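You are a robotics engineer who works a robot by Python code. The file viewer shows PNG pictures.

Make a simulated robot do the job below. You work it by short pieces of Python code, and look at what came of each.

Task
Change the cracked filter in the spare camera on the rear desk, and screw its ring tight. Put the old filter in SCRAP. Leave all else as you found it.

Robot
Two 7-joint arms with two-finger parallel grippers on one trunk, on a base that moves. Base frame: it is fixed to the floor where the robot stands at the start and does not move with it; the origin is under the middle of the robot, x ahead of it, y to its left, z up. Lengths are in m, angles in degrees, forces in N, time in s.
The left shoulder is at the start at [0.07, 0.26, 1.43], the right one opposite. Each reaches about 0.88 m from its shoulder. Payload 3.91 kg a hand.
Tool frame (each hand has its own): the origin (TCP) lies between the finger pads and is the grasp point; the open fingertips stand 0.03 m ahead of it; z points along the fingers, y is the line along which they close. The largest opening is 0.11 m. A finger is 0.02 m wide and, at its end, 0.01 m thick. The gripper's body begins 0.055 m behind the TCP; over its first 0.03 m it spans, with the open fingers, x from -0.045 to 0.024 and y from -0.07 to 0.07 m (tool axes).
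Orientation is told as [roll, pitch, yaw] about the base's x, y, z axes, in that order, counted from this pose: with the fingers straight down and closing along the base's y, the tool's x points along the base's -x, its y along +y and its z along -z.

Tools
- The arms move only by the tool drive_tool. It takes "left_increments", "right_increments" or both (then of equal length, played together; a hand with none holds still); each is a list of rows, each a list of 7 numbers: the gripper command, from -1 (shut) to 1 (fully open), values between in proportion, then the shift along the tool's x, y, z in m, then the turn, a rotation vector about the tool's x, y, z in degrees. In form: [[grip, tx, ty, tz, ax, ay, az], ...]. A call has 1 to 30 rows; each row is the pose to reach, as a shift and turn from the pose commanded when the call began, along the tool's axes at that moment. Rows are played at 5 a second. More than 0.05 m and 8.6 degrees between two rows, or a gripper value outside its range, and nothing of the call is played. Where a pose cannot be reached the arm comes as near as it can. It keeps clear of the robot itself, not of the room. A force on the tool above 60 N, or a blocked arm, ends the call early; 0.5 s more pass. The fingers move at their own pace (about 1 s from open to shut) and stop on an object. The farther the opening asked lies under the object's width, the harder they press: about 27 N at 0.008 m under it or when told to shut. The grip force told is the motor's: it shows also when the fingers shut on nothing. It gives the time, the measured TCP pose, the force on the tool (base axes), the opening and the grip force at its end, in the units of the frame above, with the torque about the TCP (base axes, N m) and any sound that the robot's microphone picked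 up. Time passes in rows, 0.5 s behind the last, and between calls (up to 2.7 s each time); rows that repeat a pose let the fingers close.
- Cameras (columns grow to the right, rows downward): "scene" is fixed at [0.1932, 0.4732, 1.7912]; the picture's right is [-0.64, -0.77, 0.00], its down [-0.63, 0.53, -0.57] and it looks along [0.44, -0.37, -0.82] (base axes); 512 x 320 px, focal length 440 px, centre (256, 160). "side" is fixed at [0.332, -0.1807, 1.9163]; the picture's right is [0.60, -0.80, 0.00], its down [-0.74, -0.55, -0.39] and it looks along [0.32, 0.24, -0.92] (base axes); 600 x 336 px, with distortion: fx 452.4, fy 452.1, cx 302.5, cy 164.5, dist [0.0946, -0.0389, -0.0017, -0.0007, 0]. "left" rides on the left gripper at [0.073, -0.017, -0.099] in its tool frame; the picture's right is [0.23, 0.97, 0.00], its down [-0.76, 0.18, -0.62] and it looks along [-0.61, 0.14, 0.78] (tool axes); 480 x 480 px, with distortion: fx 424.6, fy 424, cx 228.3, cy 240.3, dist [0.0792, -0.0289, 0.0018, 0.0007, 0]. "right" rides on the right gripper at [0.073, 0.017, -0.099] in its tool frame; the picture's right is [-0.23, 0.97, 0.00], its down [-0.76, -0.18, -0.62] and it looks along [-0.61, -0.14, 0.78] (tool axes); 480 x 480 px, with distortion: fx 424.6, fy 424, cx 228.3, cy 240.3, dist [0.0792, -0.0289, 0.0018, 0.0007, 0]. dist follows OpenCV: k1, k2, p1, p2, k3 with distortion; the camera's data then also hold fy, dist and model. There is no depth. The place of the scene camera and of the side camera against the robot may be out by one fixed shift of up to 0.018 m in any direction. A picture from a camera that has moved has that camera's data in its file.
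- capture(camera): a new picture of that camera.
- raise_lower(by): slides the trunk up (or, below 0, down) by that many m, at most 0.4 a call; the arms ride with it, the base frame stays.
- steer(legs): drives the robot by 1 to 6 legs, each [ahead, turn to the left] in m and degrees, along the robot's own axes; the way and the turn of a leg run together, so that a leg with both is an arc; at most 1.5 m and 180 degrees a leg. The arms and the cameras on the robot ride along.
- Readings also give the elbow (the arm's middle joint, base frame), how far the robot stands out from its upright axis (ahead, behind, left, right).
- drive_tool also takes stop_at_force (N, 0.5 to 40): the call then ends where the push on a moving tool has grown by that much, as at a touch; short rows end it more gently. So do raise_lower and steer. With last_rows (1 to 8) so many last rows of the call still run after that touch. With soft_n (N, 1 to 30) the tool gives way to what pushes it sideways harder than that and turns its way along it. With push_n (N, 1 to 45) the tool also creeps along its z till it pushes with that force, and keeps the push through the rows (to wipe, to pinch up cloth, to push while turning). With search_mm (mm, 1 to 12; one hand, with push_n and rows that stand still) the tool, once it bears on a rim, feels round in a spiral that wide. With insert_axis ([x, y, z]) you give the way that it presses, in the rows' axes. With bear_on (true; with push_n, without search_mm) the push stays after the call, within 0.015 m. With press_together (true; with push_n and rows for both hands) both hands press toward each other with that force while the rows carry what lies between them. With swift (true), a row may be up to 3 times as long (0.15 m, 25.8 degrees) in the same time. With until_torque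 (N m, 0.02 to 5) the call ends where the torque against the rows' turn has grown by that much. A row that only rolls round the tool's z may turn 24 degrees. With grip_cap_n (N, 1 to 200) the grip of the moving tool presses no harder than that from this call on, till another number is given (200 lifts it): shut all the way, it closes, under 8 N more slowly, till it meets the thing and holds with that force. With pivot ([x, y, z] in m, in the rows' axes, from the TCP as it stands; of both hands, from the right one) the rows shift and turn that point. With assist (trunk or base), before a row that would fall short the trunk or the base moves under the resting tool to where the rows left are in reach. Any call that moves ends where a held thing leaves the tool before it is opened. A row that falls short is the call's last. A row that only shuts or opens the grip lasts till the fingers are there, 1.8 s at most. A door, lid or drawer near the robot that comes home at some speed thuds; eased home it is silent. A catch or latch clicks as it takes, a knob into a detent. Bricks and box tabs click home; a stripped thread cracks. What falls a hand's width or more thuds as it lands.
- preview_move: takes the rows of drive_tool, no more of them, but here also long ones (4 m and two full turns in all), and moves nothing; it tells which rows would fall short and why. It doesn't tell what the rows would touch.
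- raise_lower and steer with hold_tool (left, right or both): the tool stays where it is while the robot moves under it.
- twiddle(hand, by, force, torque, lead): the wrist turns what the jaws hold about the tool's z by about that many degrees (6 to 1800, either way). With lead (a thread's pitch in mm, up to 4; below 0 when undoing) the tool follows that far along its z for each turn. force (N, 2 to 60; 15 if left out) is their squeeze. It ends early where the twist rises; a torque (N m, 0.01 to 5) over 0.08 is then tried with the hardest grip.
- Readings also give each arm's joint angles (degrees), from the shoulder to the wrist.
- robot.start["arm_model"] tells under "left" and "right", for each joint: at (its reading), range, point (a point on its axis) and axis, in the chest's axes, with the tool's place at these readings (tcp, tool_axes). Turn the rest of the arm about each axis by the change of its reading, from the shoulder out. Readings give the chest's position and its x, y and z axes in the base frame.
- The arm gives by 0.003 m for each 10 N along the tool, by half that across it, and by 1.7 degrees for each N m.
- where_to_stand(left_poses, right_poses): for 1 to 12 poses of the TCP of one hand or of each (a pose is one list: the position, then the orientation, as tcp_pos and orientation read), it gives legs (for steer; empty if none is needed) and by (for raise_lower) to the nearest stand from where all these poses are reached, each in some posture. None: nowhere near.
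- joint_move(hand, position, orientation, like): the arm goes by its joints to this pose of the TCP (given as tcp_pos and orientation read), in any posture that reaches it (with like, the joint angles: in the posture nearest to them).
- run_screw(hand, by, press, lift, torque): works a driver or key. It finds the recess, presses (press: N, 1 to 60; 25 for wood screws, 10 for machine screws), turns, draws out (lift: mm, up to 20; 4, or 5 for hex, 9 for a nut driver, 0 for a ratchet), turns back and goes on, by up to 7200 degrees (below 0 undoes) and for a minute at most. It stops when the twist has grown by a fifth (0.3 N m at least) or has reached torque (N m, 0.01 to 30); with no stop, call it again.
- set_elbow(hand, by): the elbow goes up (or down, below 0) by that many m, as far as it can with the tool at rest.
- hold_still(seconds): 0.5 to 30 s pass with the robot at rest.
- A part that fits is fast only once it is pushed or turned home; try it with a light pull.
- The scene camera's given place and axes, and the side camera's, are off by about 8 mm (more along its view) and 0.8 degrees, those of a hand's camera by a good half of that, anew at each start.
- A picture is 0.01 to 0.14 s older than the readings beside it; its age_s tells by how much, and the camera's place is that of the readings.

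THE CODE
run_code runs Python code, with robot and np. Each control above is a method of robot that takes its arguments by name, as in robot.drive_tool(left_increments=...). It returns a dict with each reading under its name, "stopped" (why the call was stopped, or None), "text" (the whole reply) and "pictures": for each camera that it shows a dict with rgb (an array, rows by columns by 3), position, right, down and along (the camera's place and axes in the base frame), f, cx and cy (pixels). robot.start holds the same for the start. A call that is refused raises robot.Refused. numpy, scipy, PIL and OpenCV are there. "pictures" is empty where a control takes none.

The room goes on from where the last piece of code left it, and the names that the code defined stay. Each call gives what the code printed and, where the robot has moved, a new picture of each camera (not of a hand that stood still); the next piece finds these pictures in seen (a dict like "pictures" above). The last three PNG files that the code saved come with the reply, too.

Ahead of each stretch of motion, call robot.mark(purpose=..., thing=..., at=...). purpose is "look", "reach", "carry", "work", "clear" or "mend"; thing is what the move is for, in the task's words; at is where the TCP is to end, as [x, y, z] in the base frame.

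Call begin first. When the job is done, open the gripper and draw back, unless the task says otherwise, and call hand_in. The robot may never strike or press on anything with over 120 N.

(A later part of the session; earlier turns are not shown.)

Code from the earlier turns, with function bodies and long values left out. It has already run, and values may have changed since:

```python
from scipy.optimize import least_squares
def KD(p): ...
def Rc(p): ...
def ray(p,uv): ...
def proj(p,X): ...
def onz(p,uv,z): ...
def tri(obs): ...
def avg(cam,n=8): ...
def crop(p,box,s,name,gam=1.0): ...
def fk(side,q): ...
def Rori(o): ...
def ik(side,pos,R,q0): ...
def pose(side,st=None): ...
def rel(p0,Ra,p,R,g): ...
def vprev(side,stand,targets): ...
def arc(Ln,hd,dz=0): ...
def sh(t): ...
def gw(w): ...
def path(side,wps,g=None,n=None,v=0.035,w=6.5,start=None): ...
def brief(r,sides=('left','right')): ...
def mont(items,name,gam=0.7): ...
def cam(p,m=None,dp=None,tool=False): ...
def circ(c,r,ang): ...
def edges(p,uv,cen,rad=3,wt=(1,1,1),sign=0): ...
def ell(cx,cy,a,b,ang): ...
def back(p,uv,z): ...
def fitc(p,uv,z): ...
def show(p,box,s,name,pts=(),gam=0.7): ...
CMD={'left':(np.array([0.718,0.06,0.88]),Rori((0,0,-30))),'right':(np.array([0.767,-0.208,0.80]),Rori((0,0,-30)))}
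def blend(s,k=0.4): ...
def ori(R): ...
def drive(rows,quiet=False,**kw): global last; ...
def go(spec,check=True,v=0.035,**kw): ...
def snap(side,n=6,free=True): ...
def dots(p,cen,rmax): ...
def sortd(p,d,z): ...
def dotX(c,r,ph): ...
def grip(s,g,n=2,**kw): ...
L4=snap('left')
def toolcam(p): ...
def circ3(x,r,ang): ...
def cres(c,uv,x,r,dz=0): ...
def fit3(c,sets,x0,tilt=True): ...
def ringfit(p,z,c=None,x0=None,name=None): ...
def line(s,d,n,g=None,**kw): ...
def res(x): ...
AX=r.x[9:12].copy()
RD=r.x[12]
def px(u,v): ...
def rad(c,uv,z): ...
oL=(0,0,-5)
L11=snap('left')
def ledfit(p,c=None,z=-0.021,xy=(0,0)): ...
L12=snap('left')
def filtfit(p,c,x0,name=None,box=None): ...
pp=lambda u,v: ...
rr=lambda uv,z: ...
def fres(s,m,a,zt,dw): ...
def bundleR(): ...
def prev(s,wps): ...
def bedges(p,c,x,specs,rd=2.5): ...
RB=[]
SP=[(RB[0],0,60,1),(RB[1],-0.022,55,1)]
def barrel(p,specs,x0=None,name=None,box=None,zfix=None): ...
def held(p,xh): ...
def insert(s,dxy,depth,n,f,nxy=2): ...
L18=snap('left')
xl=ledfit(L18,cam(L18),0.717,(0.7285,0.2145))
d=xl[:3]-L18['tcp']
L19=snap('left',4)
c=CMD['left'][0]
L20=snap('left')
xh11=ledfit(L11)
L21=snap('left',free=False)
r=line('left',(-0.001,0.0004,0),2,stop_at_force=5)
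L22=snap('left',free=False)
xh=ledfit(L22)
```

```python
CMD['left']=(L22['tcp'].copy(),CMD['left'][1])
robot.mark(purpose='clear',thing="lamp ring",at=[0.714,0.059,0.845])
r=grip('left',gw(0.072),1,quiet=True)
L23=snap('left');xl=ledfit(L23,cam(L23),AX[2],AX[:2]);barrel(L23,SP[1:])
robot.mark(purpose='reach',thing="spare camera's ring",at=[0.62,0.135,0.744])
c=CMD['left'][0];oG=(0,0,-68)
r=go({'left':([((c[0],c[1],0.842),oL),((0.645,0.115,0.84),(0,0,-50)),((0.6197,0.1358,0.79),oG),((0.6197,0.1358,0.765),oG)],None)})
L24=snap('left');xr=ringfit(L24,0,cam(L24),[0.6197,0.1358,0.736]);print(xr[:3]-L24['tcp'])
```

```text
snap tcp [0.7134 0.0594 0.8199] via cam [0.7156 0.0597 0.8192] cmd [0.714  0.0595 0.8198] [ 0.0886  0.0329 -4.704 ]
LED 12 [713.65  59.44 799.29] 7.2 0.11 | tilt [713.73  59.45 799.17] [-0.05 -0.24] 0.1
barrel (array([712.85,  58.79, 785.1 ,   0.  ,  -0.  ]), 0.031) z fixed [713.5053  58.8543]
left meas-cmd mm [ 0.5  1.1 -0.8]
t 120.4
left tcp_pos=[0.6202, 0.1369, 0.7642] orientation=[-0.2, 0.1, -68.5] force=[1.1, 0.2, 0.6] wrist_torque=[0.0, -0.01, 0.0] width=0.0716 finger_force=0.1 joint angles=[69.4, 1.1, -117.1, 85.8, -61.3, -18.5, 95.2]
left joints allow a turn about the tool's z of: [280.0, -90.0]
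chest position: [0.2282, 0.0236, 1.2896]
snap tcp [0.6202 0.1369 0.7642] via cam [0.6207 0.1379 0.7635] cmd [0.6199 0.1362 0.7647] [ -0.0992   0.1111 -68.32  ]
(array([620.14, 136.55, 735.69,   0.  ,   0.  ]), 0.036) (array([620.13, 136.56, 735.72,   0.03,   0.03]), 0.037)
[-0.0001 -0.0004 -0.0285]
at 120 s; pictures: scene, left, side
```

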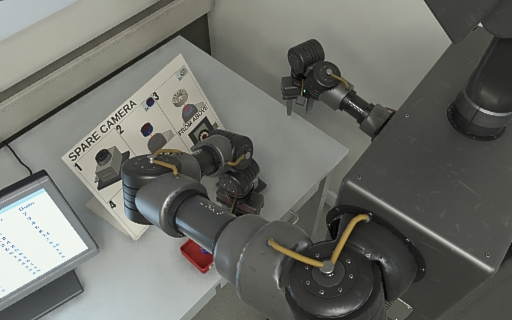

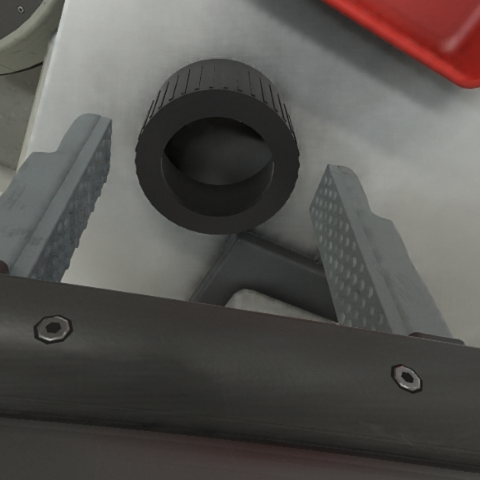

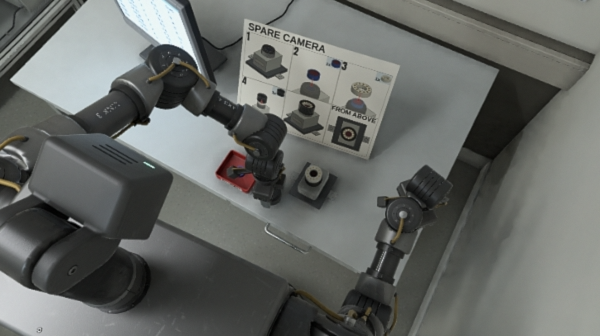

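```python
CMD['left']=(L24['tcp'].copy(),CMD['left'][1])
r=line('left',(0,-0.0004,-0.0207),4)
r=grip('left',-1,2,grip_cap_n=25)
L25=snap('left',4);xh=ringfit(L25,-0.008)
assert abs(r['left_width']-0.0543)<0.001
robot.mark(purpose='carry',thing="ring onto the spare camera",at=[0.714,0.059,0.815])
c=CMD['left'][0];oS=(0,0,-10)
r=go({'left':([((c[0],c[1],0.79),oG),((0.655,0.108,0.852),(0,0,-42)),((0.7142,0.059,0.85),oS)],None)})
L26=snap('left');xh=ringfit(L26,-0.008);x26,y26=barrel(L26,[(RB[0],0,35,1),(RB[1],-0.022,50,1)],name='a.png',box=(115,30,325,260));print('held',held(L26,xh)*1000,held(L26,xh-np.array([0,0,0.0315,0,0]))*1000)
```

```text
left meas-cmd mm [ 0.2 -0.2  0.5]
t 121.5
left tcp_pos=[0.6205, 0.1364, 0.7439] orientation=[-0.1, 0.1, -68.3] force=[-0.3, -0.3, 0.4] wrist_torque=[0.0, -0.03, -0.03] width=0.0716 finger_force=0.0 joint angles=[67.3, 0.5, -118.0, 82.0, -59.3, -18.6, 92.4]
left joints allow a turn about the tool's z of: [280.0, -100.0]
chest position: [0.2282, 0.0234, 1.2896]
left meas-cmd mm [ 0.1 -0.6  0.2]
t 122.7
left tcp_pos=[0.6204, 0.136, 0.7436] orientation=[-0.1, 0.1, -68.3] force=[0.7, 1.3, 0.5] wrist_torque=[0.0, -0.02, -0.01] width=0.0543 finger_force=26.8 joint angles=[67.3, 0.4, -118.0, 81.9, -59.3, -18.6, 92.4]
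left_mean force: [0.09, -0.06, 0.3]
right_mean force: [-0.04, 0.18, 0.05]
left joints allow a turn about the tool's z of: [280.0, -100.0]
chest position: [0.2281, 0.0235, 1.2896]
snap tcp [0.6204 0.136  0.7436] via cam [0.6216 0.1357 0.7432] cmd [0.6203 0.1364 0.7435] [ -0.0809   0.1091 -68.2748]
(array([-0.5 , -0.19, -7.76,  0.  , -0.  ]), 0.048) (array([-0.36, -0.18, -8.02,  0.07, -0.32]), 0.044)
left meas-cmd mm [ 0.8 -3.6  0.9]
t 126.1
left tcp_pos=[0.715, 0.0554, 0.8509] orientation=[-0.2, -0.1, -9.9] force=[0.9, -0.4, -0.2] wrist_torque=[-0.03, 0.02, 0.01] width=0.0543 finger_force=26.9 joint angles=[75.0, -12.0, -104.9, 63.1, -72.7, -7.9, 144.5]
left joints allow a turn about the tool's z of: [180.0, -30.0]
chest position: [0.2276, 0.0221, 1.2907]
snap tcp [0.715  0.0554 0.8509] via cam [0.7142 0.0567 0.8507] cmd [0.7145 0.0577 0.8503] [-0.1697 -0.077  -9.9437]
(array([-0.49, -0.18, -7.78,  0.  , -0.  ]), 0.042) (array([-0.34, -0.17, -8.06,  0.03, -0.32]), 0.037)
barrel (array([713.28,  58.67, 783.6 ,  -0.  ,  -0.  ]), 0.039) z fixed [713.4894  58.6959]
held [714.0595  56.5047 842.8745] [714.0851  56.4055 811.3747]
at 126 s; pictures: scene, left, side, a.png
```

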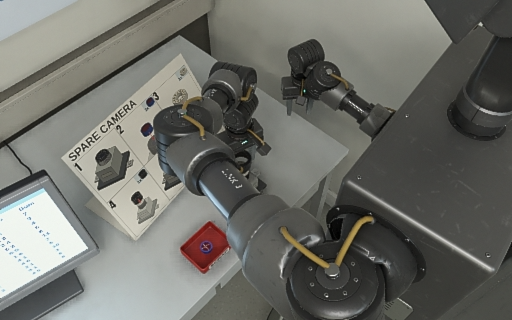

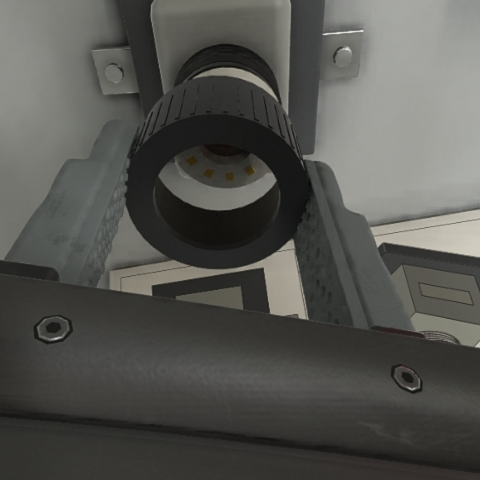

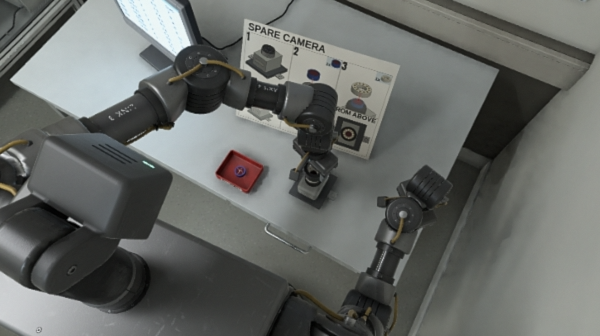

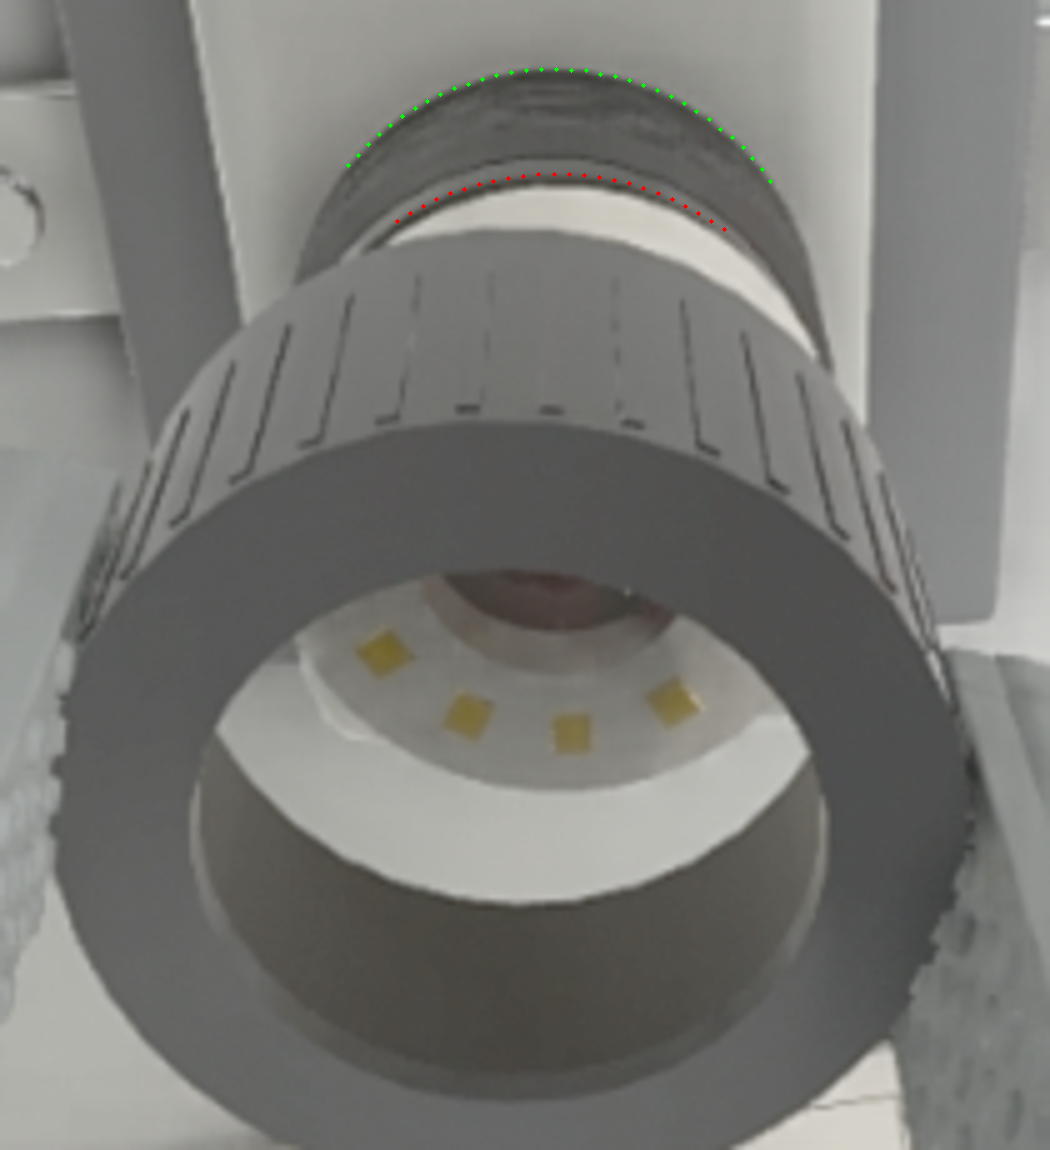

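```python
SPR=[(RB[1],-0.022,50,1)]
r=line('left',(-0.0005,0.002,-0.009),4)
L27=snap('left');xh=ringfit(L27,-0.008);x27,y27=barrel(L27,SPR,name='a.png',box=(115,30,325,260));hb=held(L27,xh-np.array([0,0,0.0315,0,0]));print('held',hb*1000,(y27-hb[:2])*1000)
```

```text
left meas-cmd mm [-0.5 -0.2  0.6]
t 127.2
left tcp_pos=[0.7135, 0.0595, 0.8419] orientation=[-0.2, -0.1, -10.0] force=[0.1, -0.3, 0.0] wrist_torque=[0.0, 0.02, 0.03] width=0.0543 finger_force=27.5 joint angles=[74.2, -11.7, -105.4, 62.7, -72.0, -8.4, 143.8]
left joints allow a turn about the tool's z of: [340.0, -30.0]
chest position: [0.2277, 0.0219, 1.2907]
snap tcp [0.7135 0.0595 0.8419] via cam [0.7141 0.0609 0.8414] cmd [0.7138 0.0597 0.8415] [ -0.1741  -0.0687 -10.0148]
(array([-0.49, -0.19, -7.77,  0.  , -0.  ]), 0.041) (array([-0.35, -0.18, -8.02,  0.04, -0.3 ]), 0.042)
barrel (array([712.59,  58.94, 784.36,   0.  ,  -0.  ]), 0.026) z fixed [712.9831  58.9259]
held [713.3124  59.8033 802.3521] [-0.3293 -0.8775]
at 127 s; pictures: scene, left, side, a.png
```

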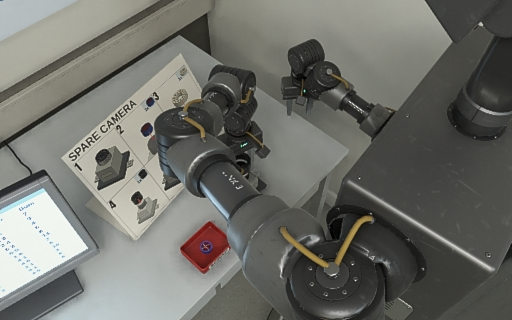

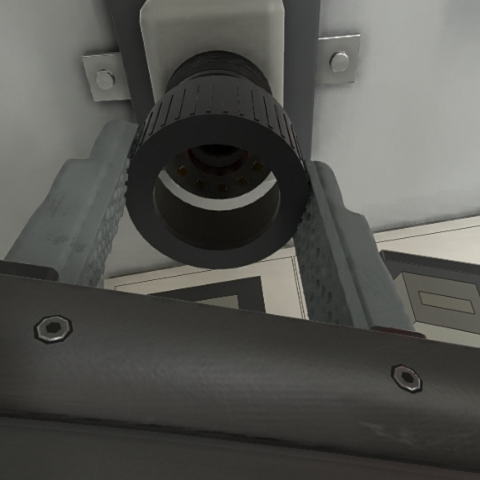

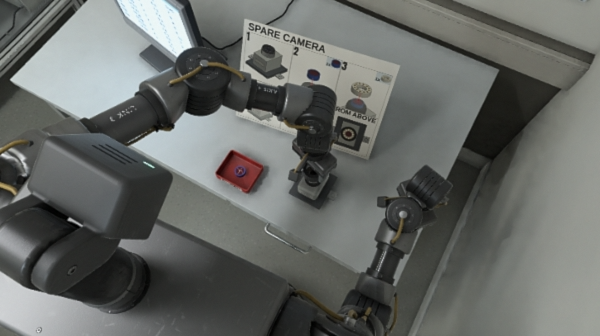

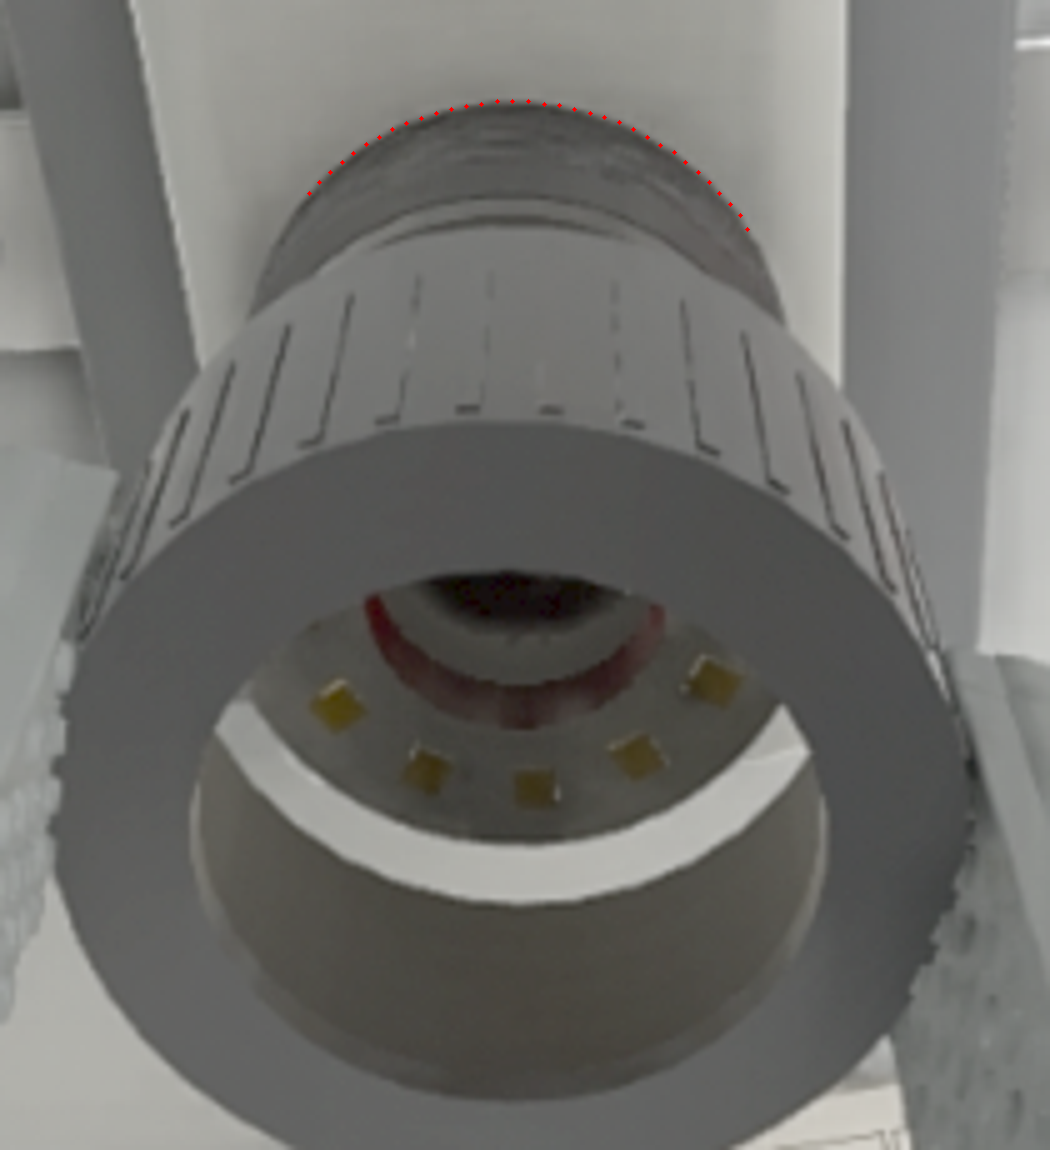

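```python
r=insert('left',(-0.0001,-0.0005),0.030,16,5,nxy=2)
L28=snap('left',free=False);xh=ringfit(L28,-0.008);hb=held(L28,xh-np.array([0,0,0.0315,0,0]));print('held',hb*1000)
show(L28,(115,30,325,280),4,'a.png',[proj(cam(L28),dotX([0.7137,0.0594,0.799],RD,7.2))],gam=0.5)
```

```text
left meas-cmd mm [-0.7  0.4  5.2]
t 131.0
left tcp_pos=[0.713, 0.0596, 0.8167] orientation=[-0.2, -0.2, -9.9] force=[3.1, -1.6, -0.1] wrist_torque=[0.01, 0.01, 0.01] width=0.0543 finger_force=26.9 joint angles=[71.5, -12.8, -107.0, 58.3, -69.5, -8.9, 140.8]
left joints allow a turn about the tool's z of: [340.0, -40.0]
chest position: [0.2281, 0.0205, 1.2905]
stopped in row 16 (left hand): the force on the tool changed by as much as was asked; the commanded pose now lies on the row's line, as far along as the tool got
snap tcp [0.713  0.0596 0.8167] via cam [0.715  0.0582 0.8155] cmd [0.713  0.0596 0.8167] [-0.1635 -0.173  -9.9136]
(array([-0.33, -0.17, -8.06,  0.  , -0.  ]), 0.04) (array([-0.26, -0.18, -8.19,  0.1 , -0.12]), 0.032)
held [713.7386  58.6789 776.5216]
at 131 s; pictures: scene, left, side, a.png
```

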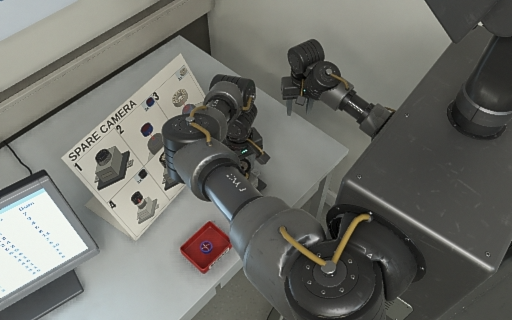

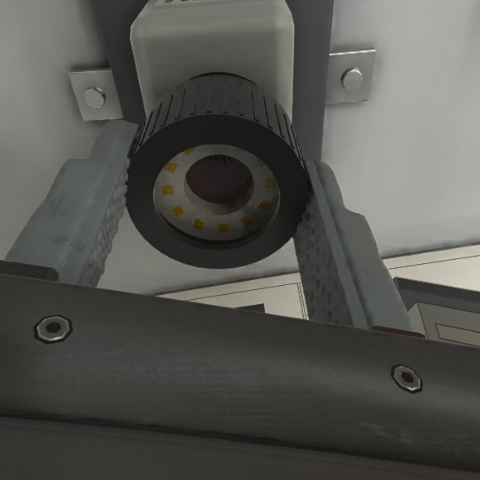

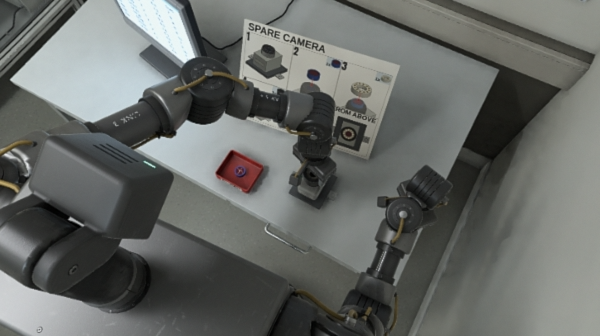

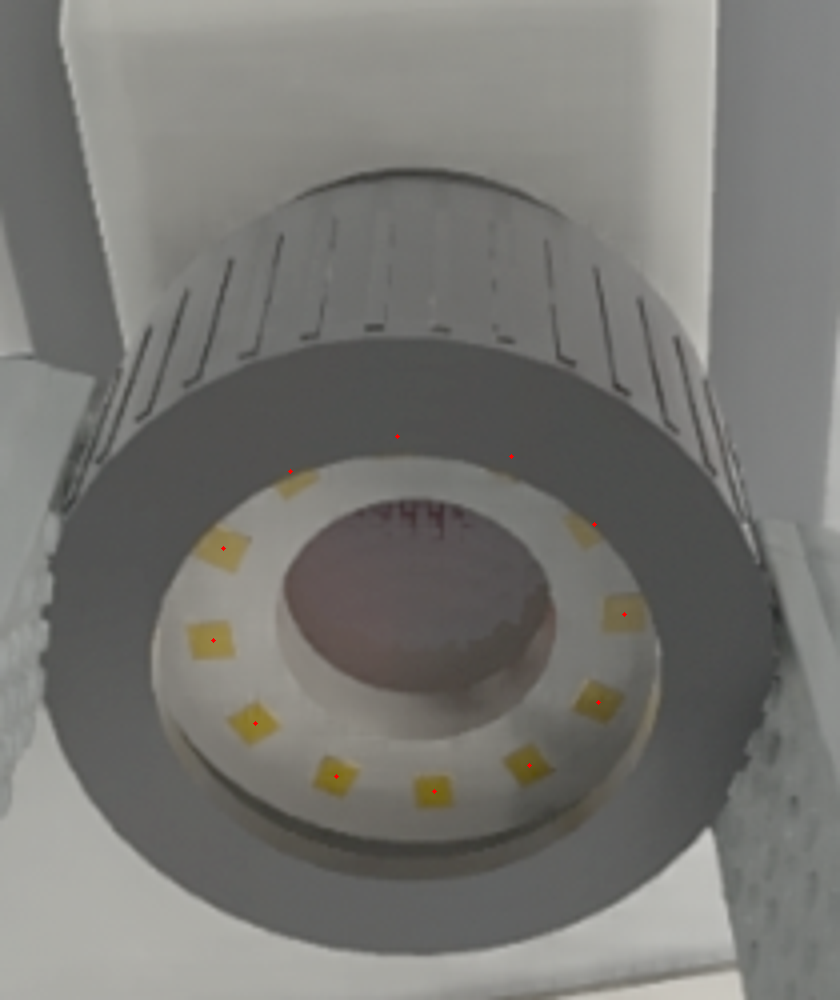

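```python
robot.mark(purpose='work',thing="spare camera's ring",at=[0.714,0.059,0.810])
r=robot.twiddle(hand='left',by=1350,force=25,torque=0.7,lead=2);last=r;print(r['text'])
CMD['left']=pose('left')
L29=snap('left',free=False);xh=ringfit(L29,-0.008);print('ring top',held(L29,xh)*1000,'orig',held(L4,ringfit(L4,-0.008))*1000)
show(L29,(115,30,325,280),4,'a.png',[proj(cam(L29),dotX([0.7137,0.0594,0.799],RD,7.2))],gam=0.5)
```

```text
time_s: 174.2
left_tcp_pos: [0.7141, 0.0597, 0.8098]
left_orientation: [0.2, -0.1, -146.3]
left_force: [-0.4, -0.5, 0.7]
left_mean force: [-0.61, -0.12, -0.37]
left_wrist_torque: [0.01, 0.0, 0.01]
left_width: 0.069
left_finger_force: 0.2
left_joint angles: [65.3, -12.1, -94.3, 53.2, -75.7, -19.7, -3.9]
left_elbow: [0.589, 0.2474, 1.1365]
right_tcp_pos: [0.7612, -0.2006, 0.8181]
right_orientation: [0.0, -0.1, -35.0]
right_force: [0.1, -0.3, 0.0]
right_mean force: [-0.04, 0.39, 0.46]
right_wrist_torque: [0.01, 0.01, -0.01]
right_width: 0.0458
right_finger_force: 0.0
right_joint angles: [12.4, 6.7, -0.7, 97.8, 19.0, -111.1, 27.7]
right_elbow: [0.4683, -0.239, 0.9306]
trunk travel left (down, up): [-0.801, 0.139]
robot x, y, heading: [0.228, 0.0232, 11.2]
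stands out: [0.572, 0.284, 0.328, 0.38]
chest position: [0.228, 0.0209, 1.2906]
chest axes: [[0.9806, 0.1961, -0.0002], [-0.1961, 0.9806, 0.0001], [0.0002, -0.0001, 1.0]]
fingers rolled: 1095.0
strokes: 10
stopped: the twist at the wrist rose to the torque asked for
snap tcp [0.7141 0.0597 0.8098] via cam [0.7163 0.0598 0.809 ] cmd [0.7141 0.0597 0.8098] [   0.1536   -0.0785 -146.2557]
(array([ 0.31, -0.27, -7.74, -0.  , -0.  ]), 0.047) (array([ 0.3 , -0.24, -7.75, -0.18, -0.05]), 0.032)
(array([-0.24, -0.16, -7.66,  0.  , -0.  ]), 0.042) (array([-0.12, -0.17, -7.87,  0.16, -0.24]), 0.04)
ring top [714.7846  59.7912 801.6818] orig [713.9654  59.1867 802.5243]
at 174 s; pictures: scene, left, side, a.png
```

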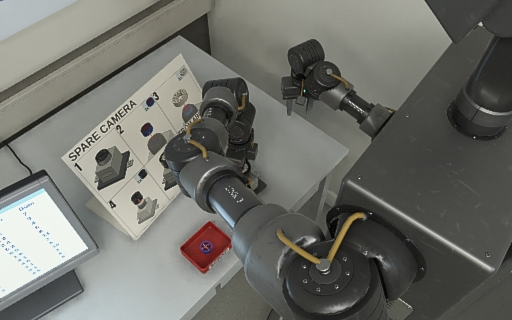

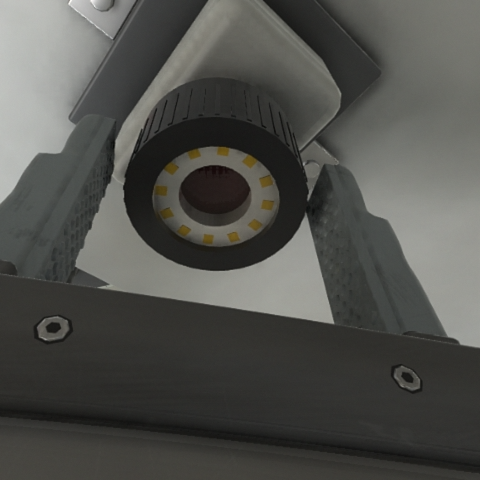

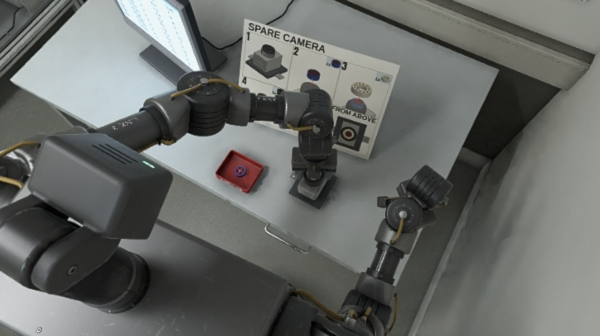

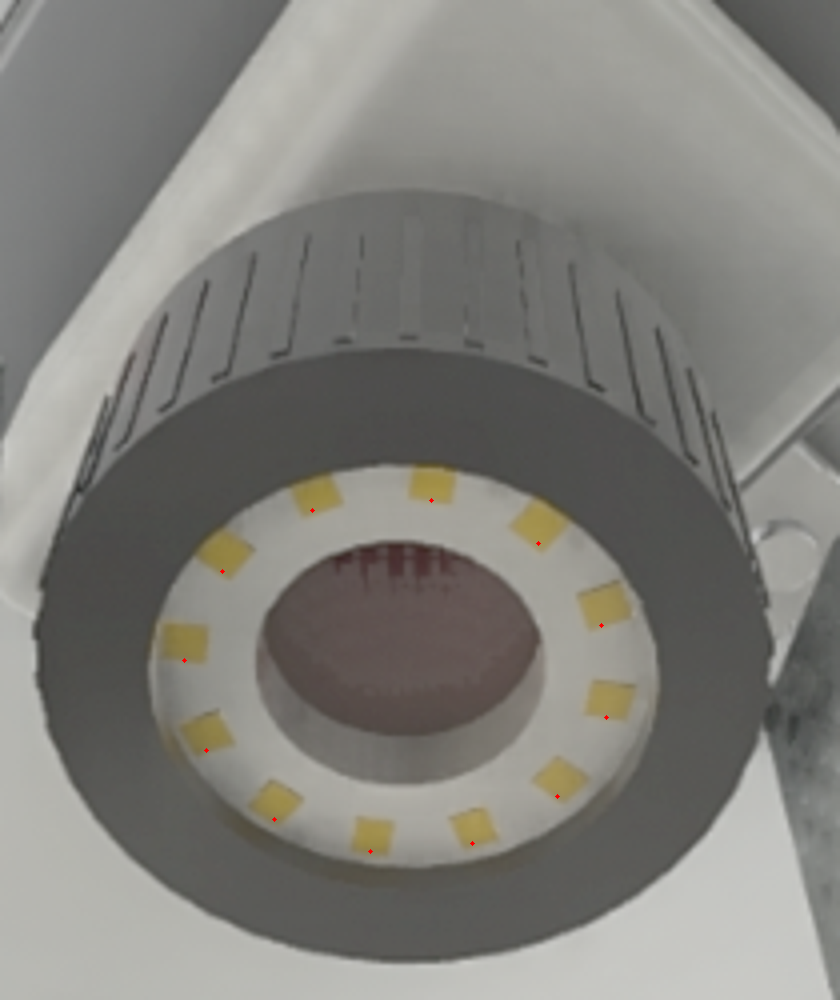

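```python
for p in (L4,L29):
    a=ringfit(p,-0.008);tc=toolcam(p)
    b=ledfit(p,z=-0.0115)
    cen=proj(tc,b[:3])[0];d=dots(p,cen,75);d=d[d[:,1]>cen[1]-25]
    X=back(tc,d,b[2]);an=np.degrees(np.arctan2(X[:,1]-b[1],X[:,0]-b[0]));k=np.round((an-an[0])/30)*30
    r2=least_squares(lambda x:(proj(tc,circ(x[:3],RD,x[3]+k))-d).ravel(),np.r_[b[:3],an[0]],x_scale=[.001]*3+[1])
    print('ring - lamp',(a[:3]-b[:3])*1000,(a[:3]-r2.x[:3])*1000,len(d))
```

```text
(array([-0.24, -0.16, -7.66,  0.  , -0.  ]), 0.042) (array([-0.12, -0.17, -7.87,  0.16, -0.24]), 0.04)
LED 12 [  0.08  -0.16 -11.13] 16.8 0.22 | tilt [  0.01  -0.18 -11.02] [0.17 0.26] 0.21
ring - lamp [-0.3242  0.004   3.4778] [0.0782 0.048  2.9732] 8
(array([ 0.31, -0.27, -7.74, -0.  , -0.  ]), 0.047) (array([ 0.3 , -0.24, -7.75, -0.18, -0.05]), 0.032)
LED 12 [  0.33  -0.63 -11.25] 3.5 0.31 | tilt [  0.17  -0.65 -11.  ] [-0.5   0.39] 0.28
ring - lamp [-0.0231  0.3552  3.5067] [0.4656 0.4754 2.8878] 8
at 174 s; pictures: none, as the robot has not moved
```

```python
robot.mark(purpose='clear',thing="spare camera's ring",at=[0.62,0.2,0.9])
c,Rm=CMD['left']
r=go({'left':([((c[0],c[1],0.85),Rm),((0.62,0.2,0.90),(0,0,-90))],gw(0.08))})
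crop(avg('side',4),(200,110,400,260),5,'a.png')
```

```text
left meas-cmd mm [-1.1 -0.1 -0.5]
t 177.5
left tcp_pos=[0.6189, 0.1999, 0.8995] orientation=[0.2, 0.2, -89.6] force=[0.0, 0.4, 0.7] wrist_torque=[-0.03, -0.05, 0.02] width=0.0799 finger_force=0.1 joint angles=[84.9, 12.7, -110.7, 109.9, -71.2, -12.2, 85.1]
left joints allow a turn about the tool's z of: [260.0, -90.0]
chest position: [0.227, 0.022, 1.2901]
at 178 s; pictures: scene, left, side, a.png
```

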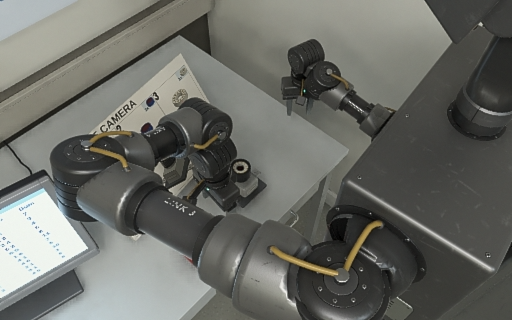

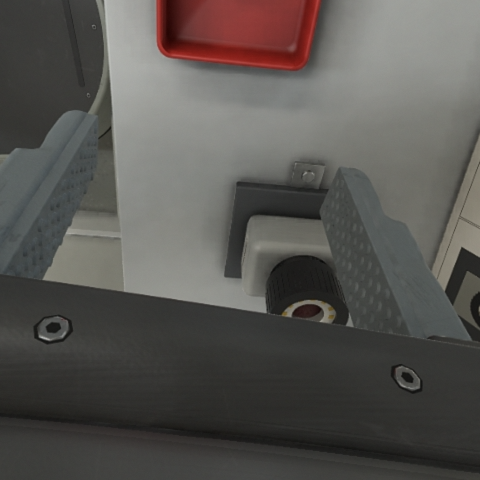

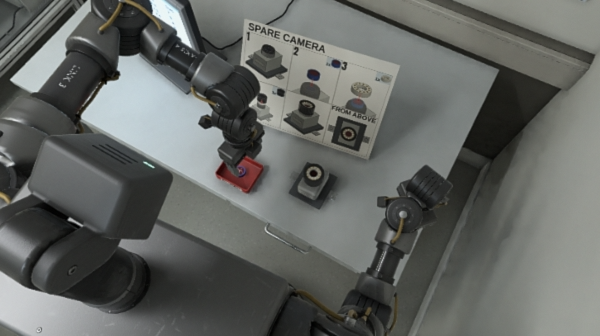

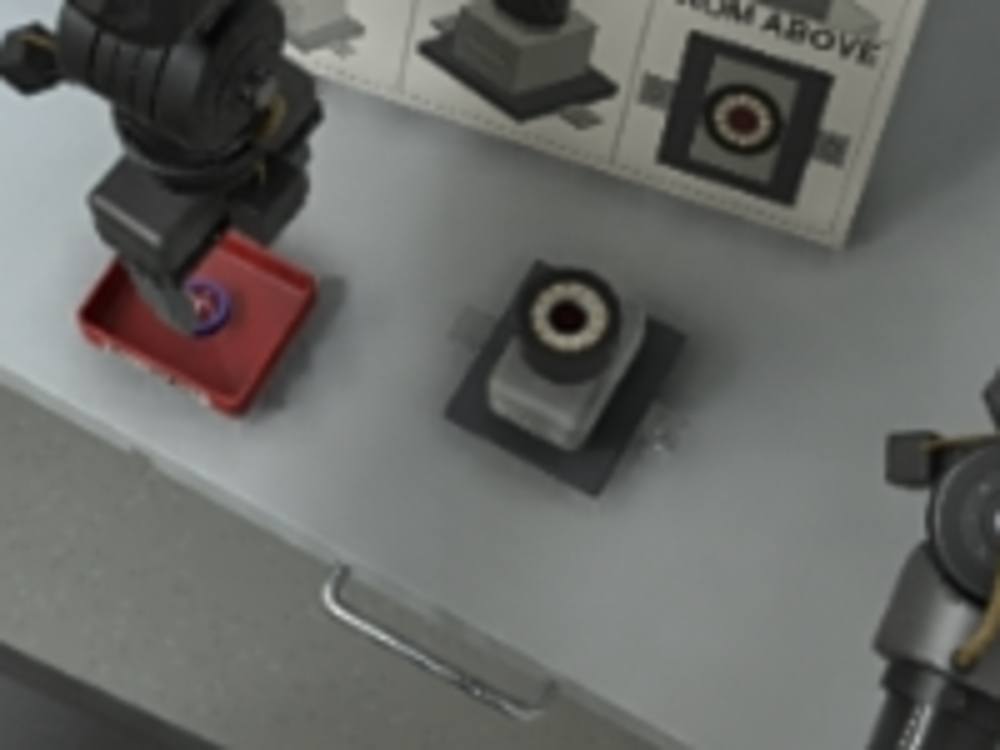

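Request:
hand_in()

```text
Handed in.
```

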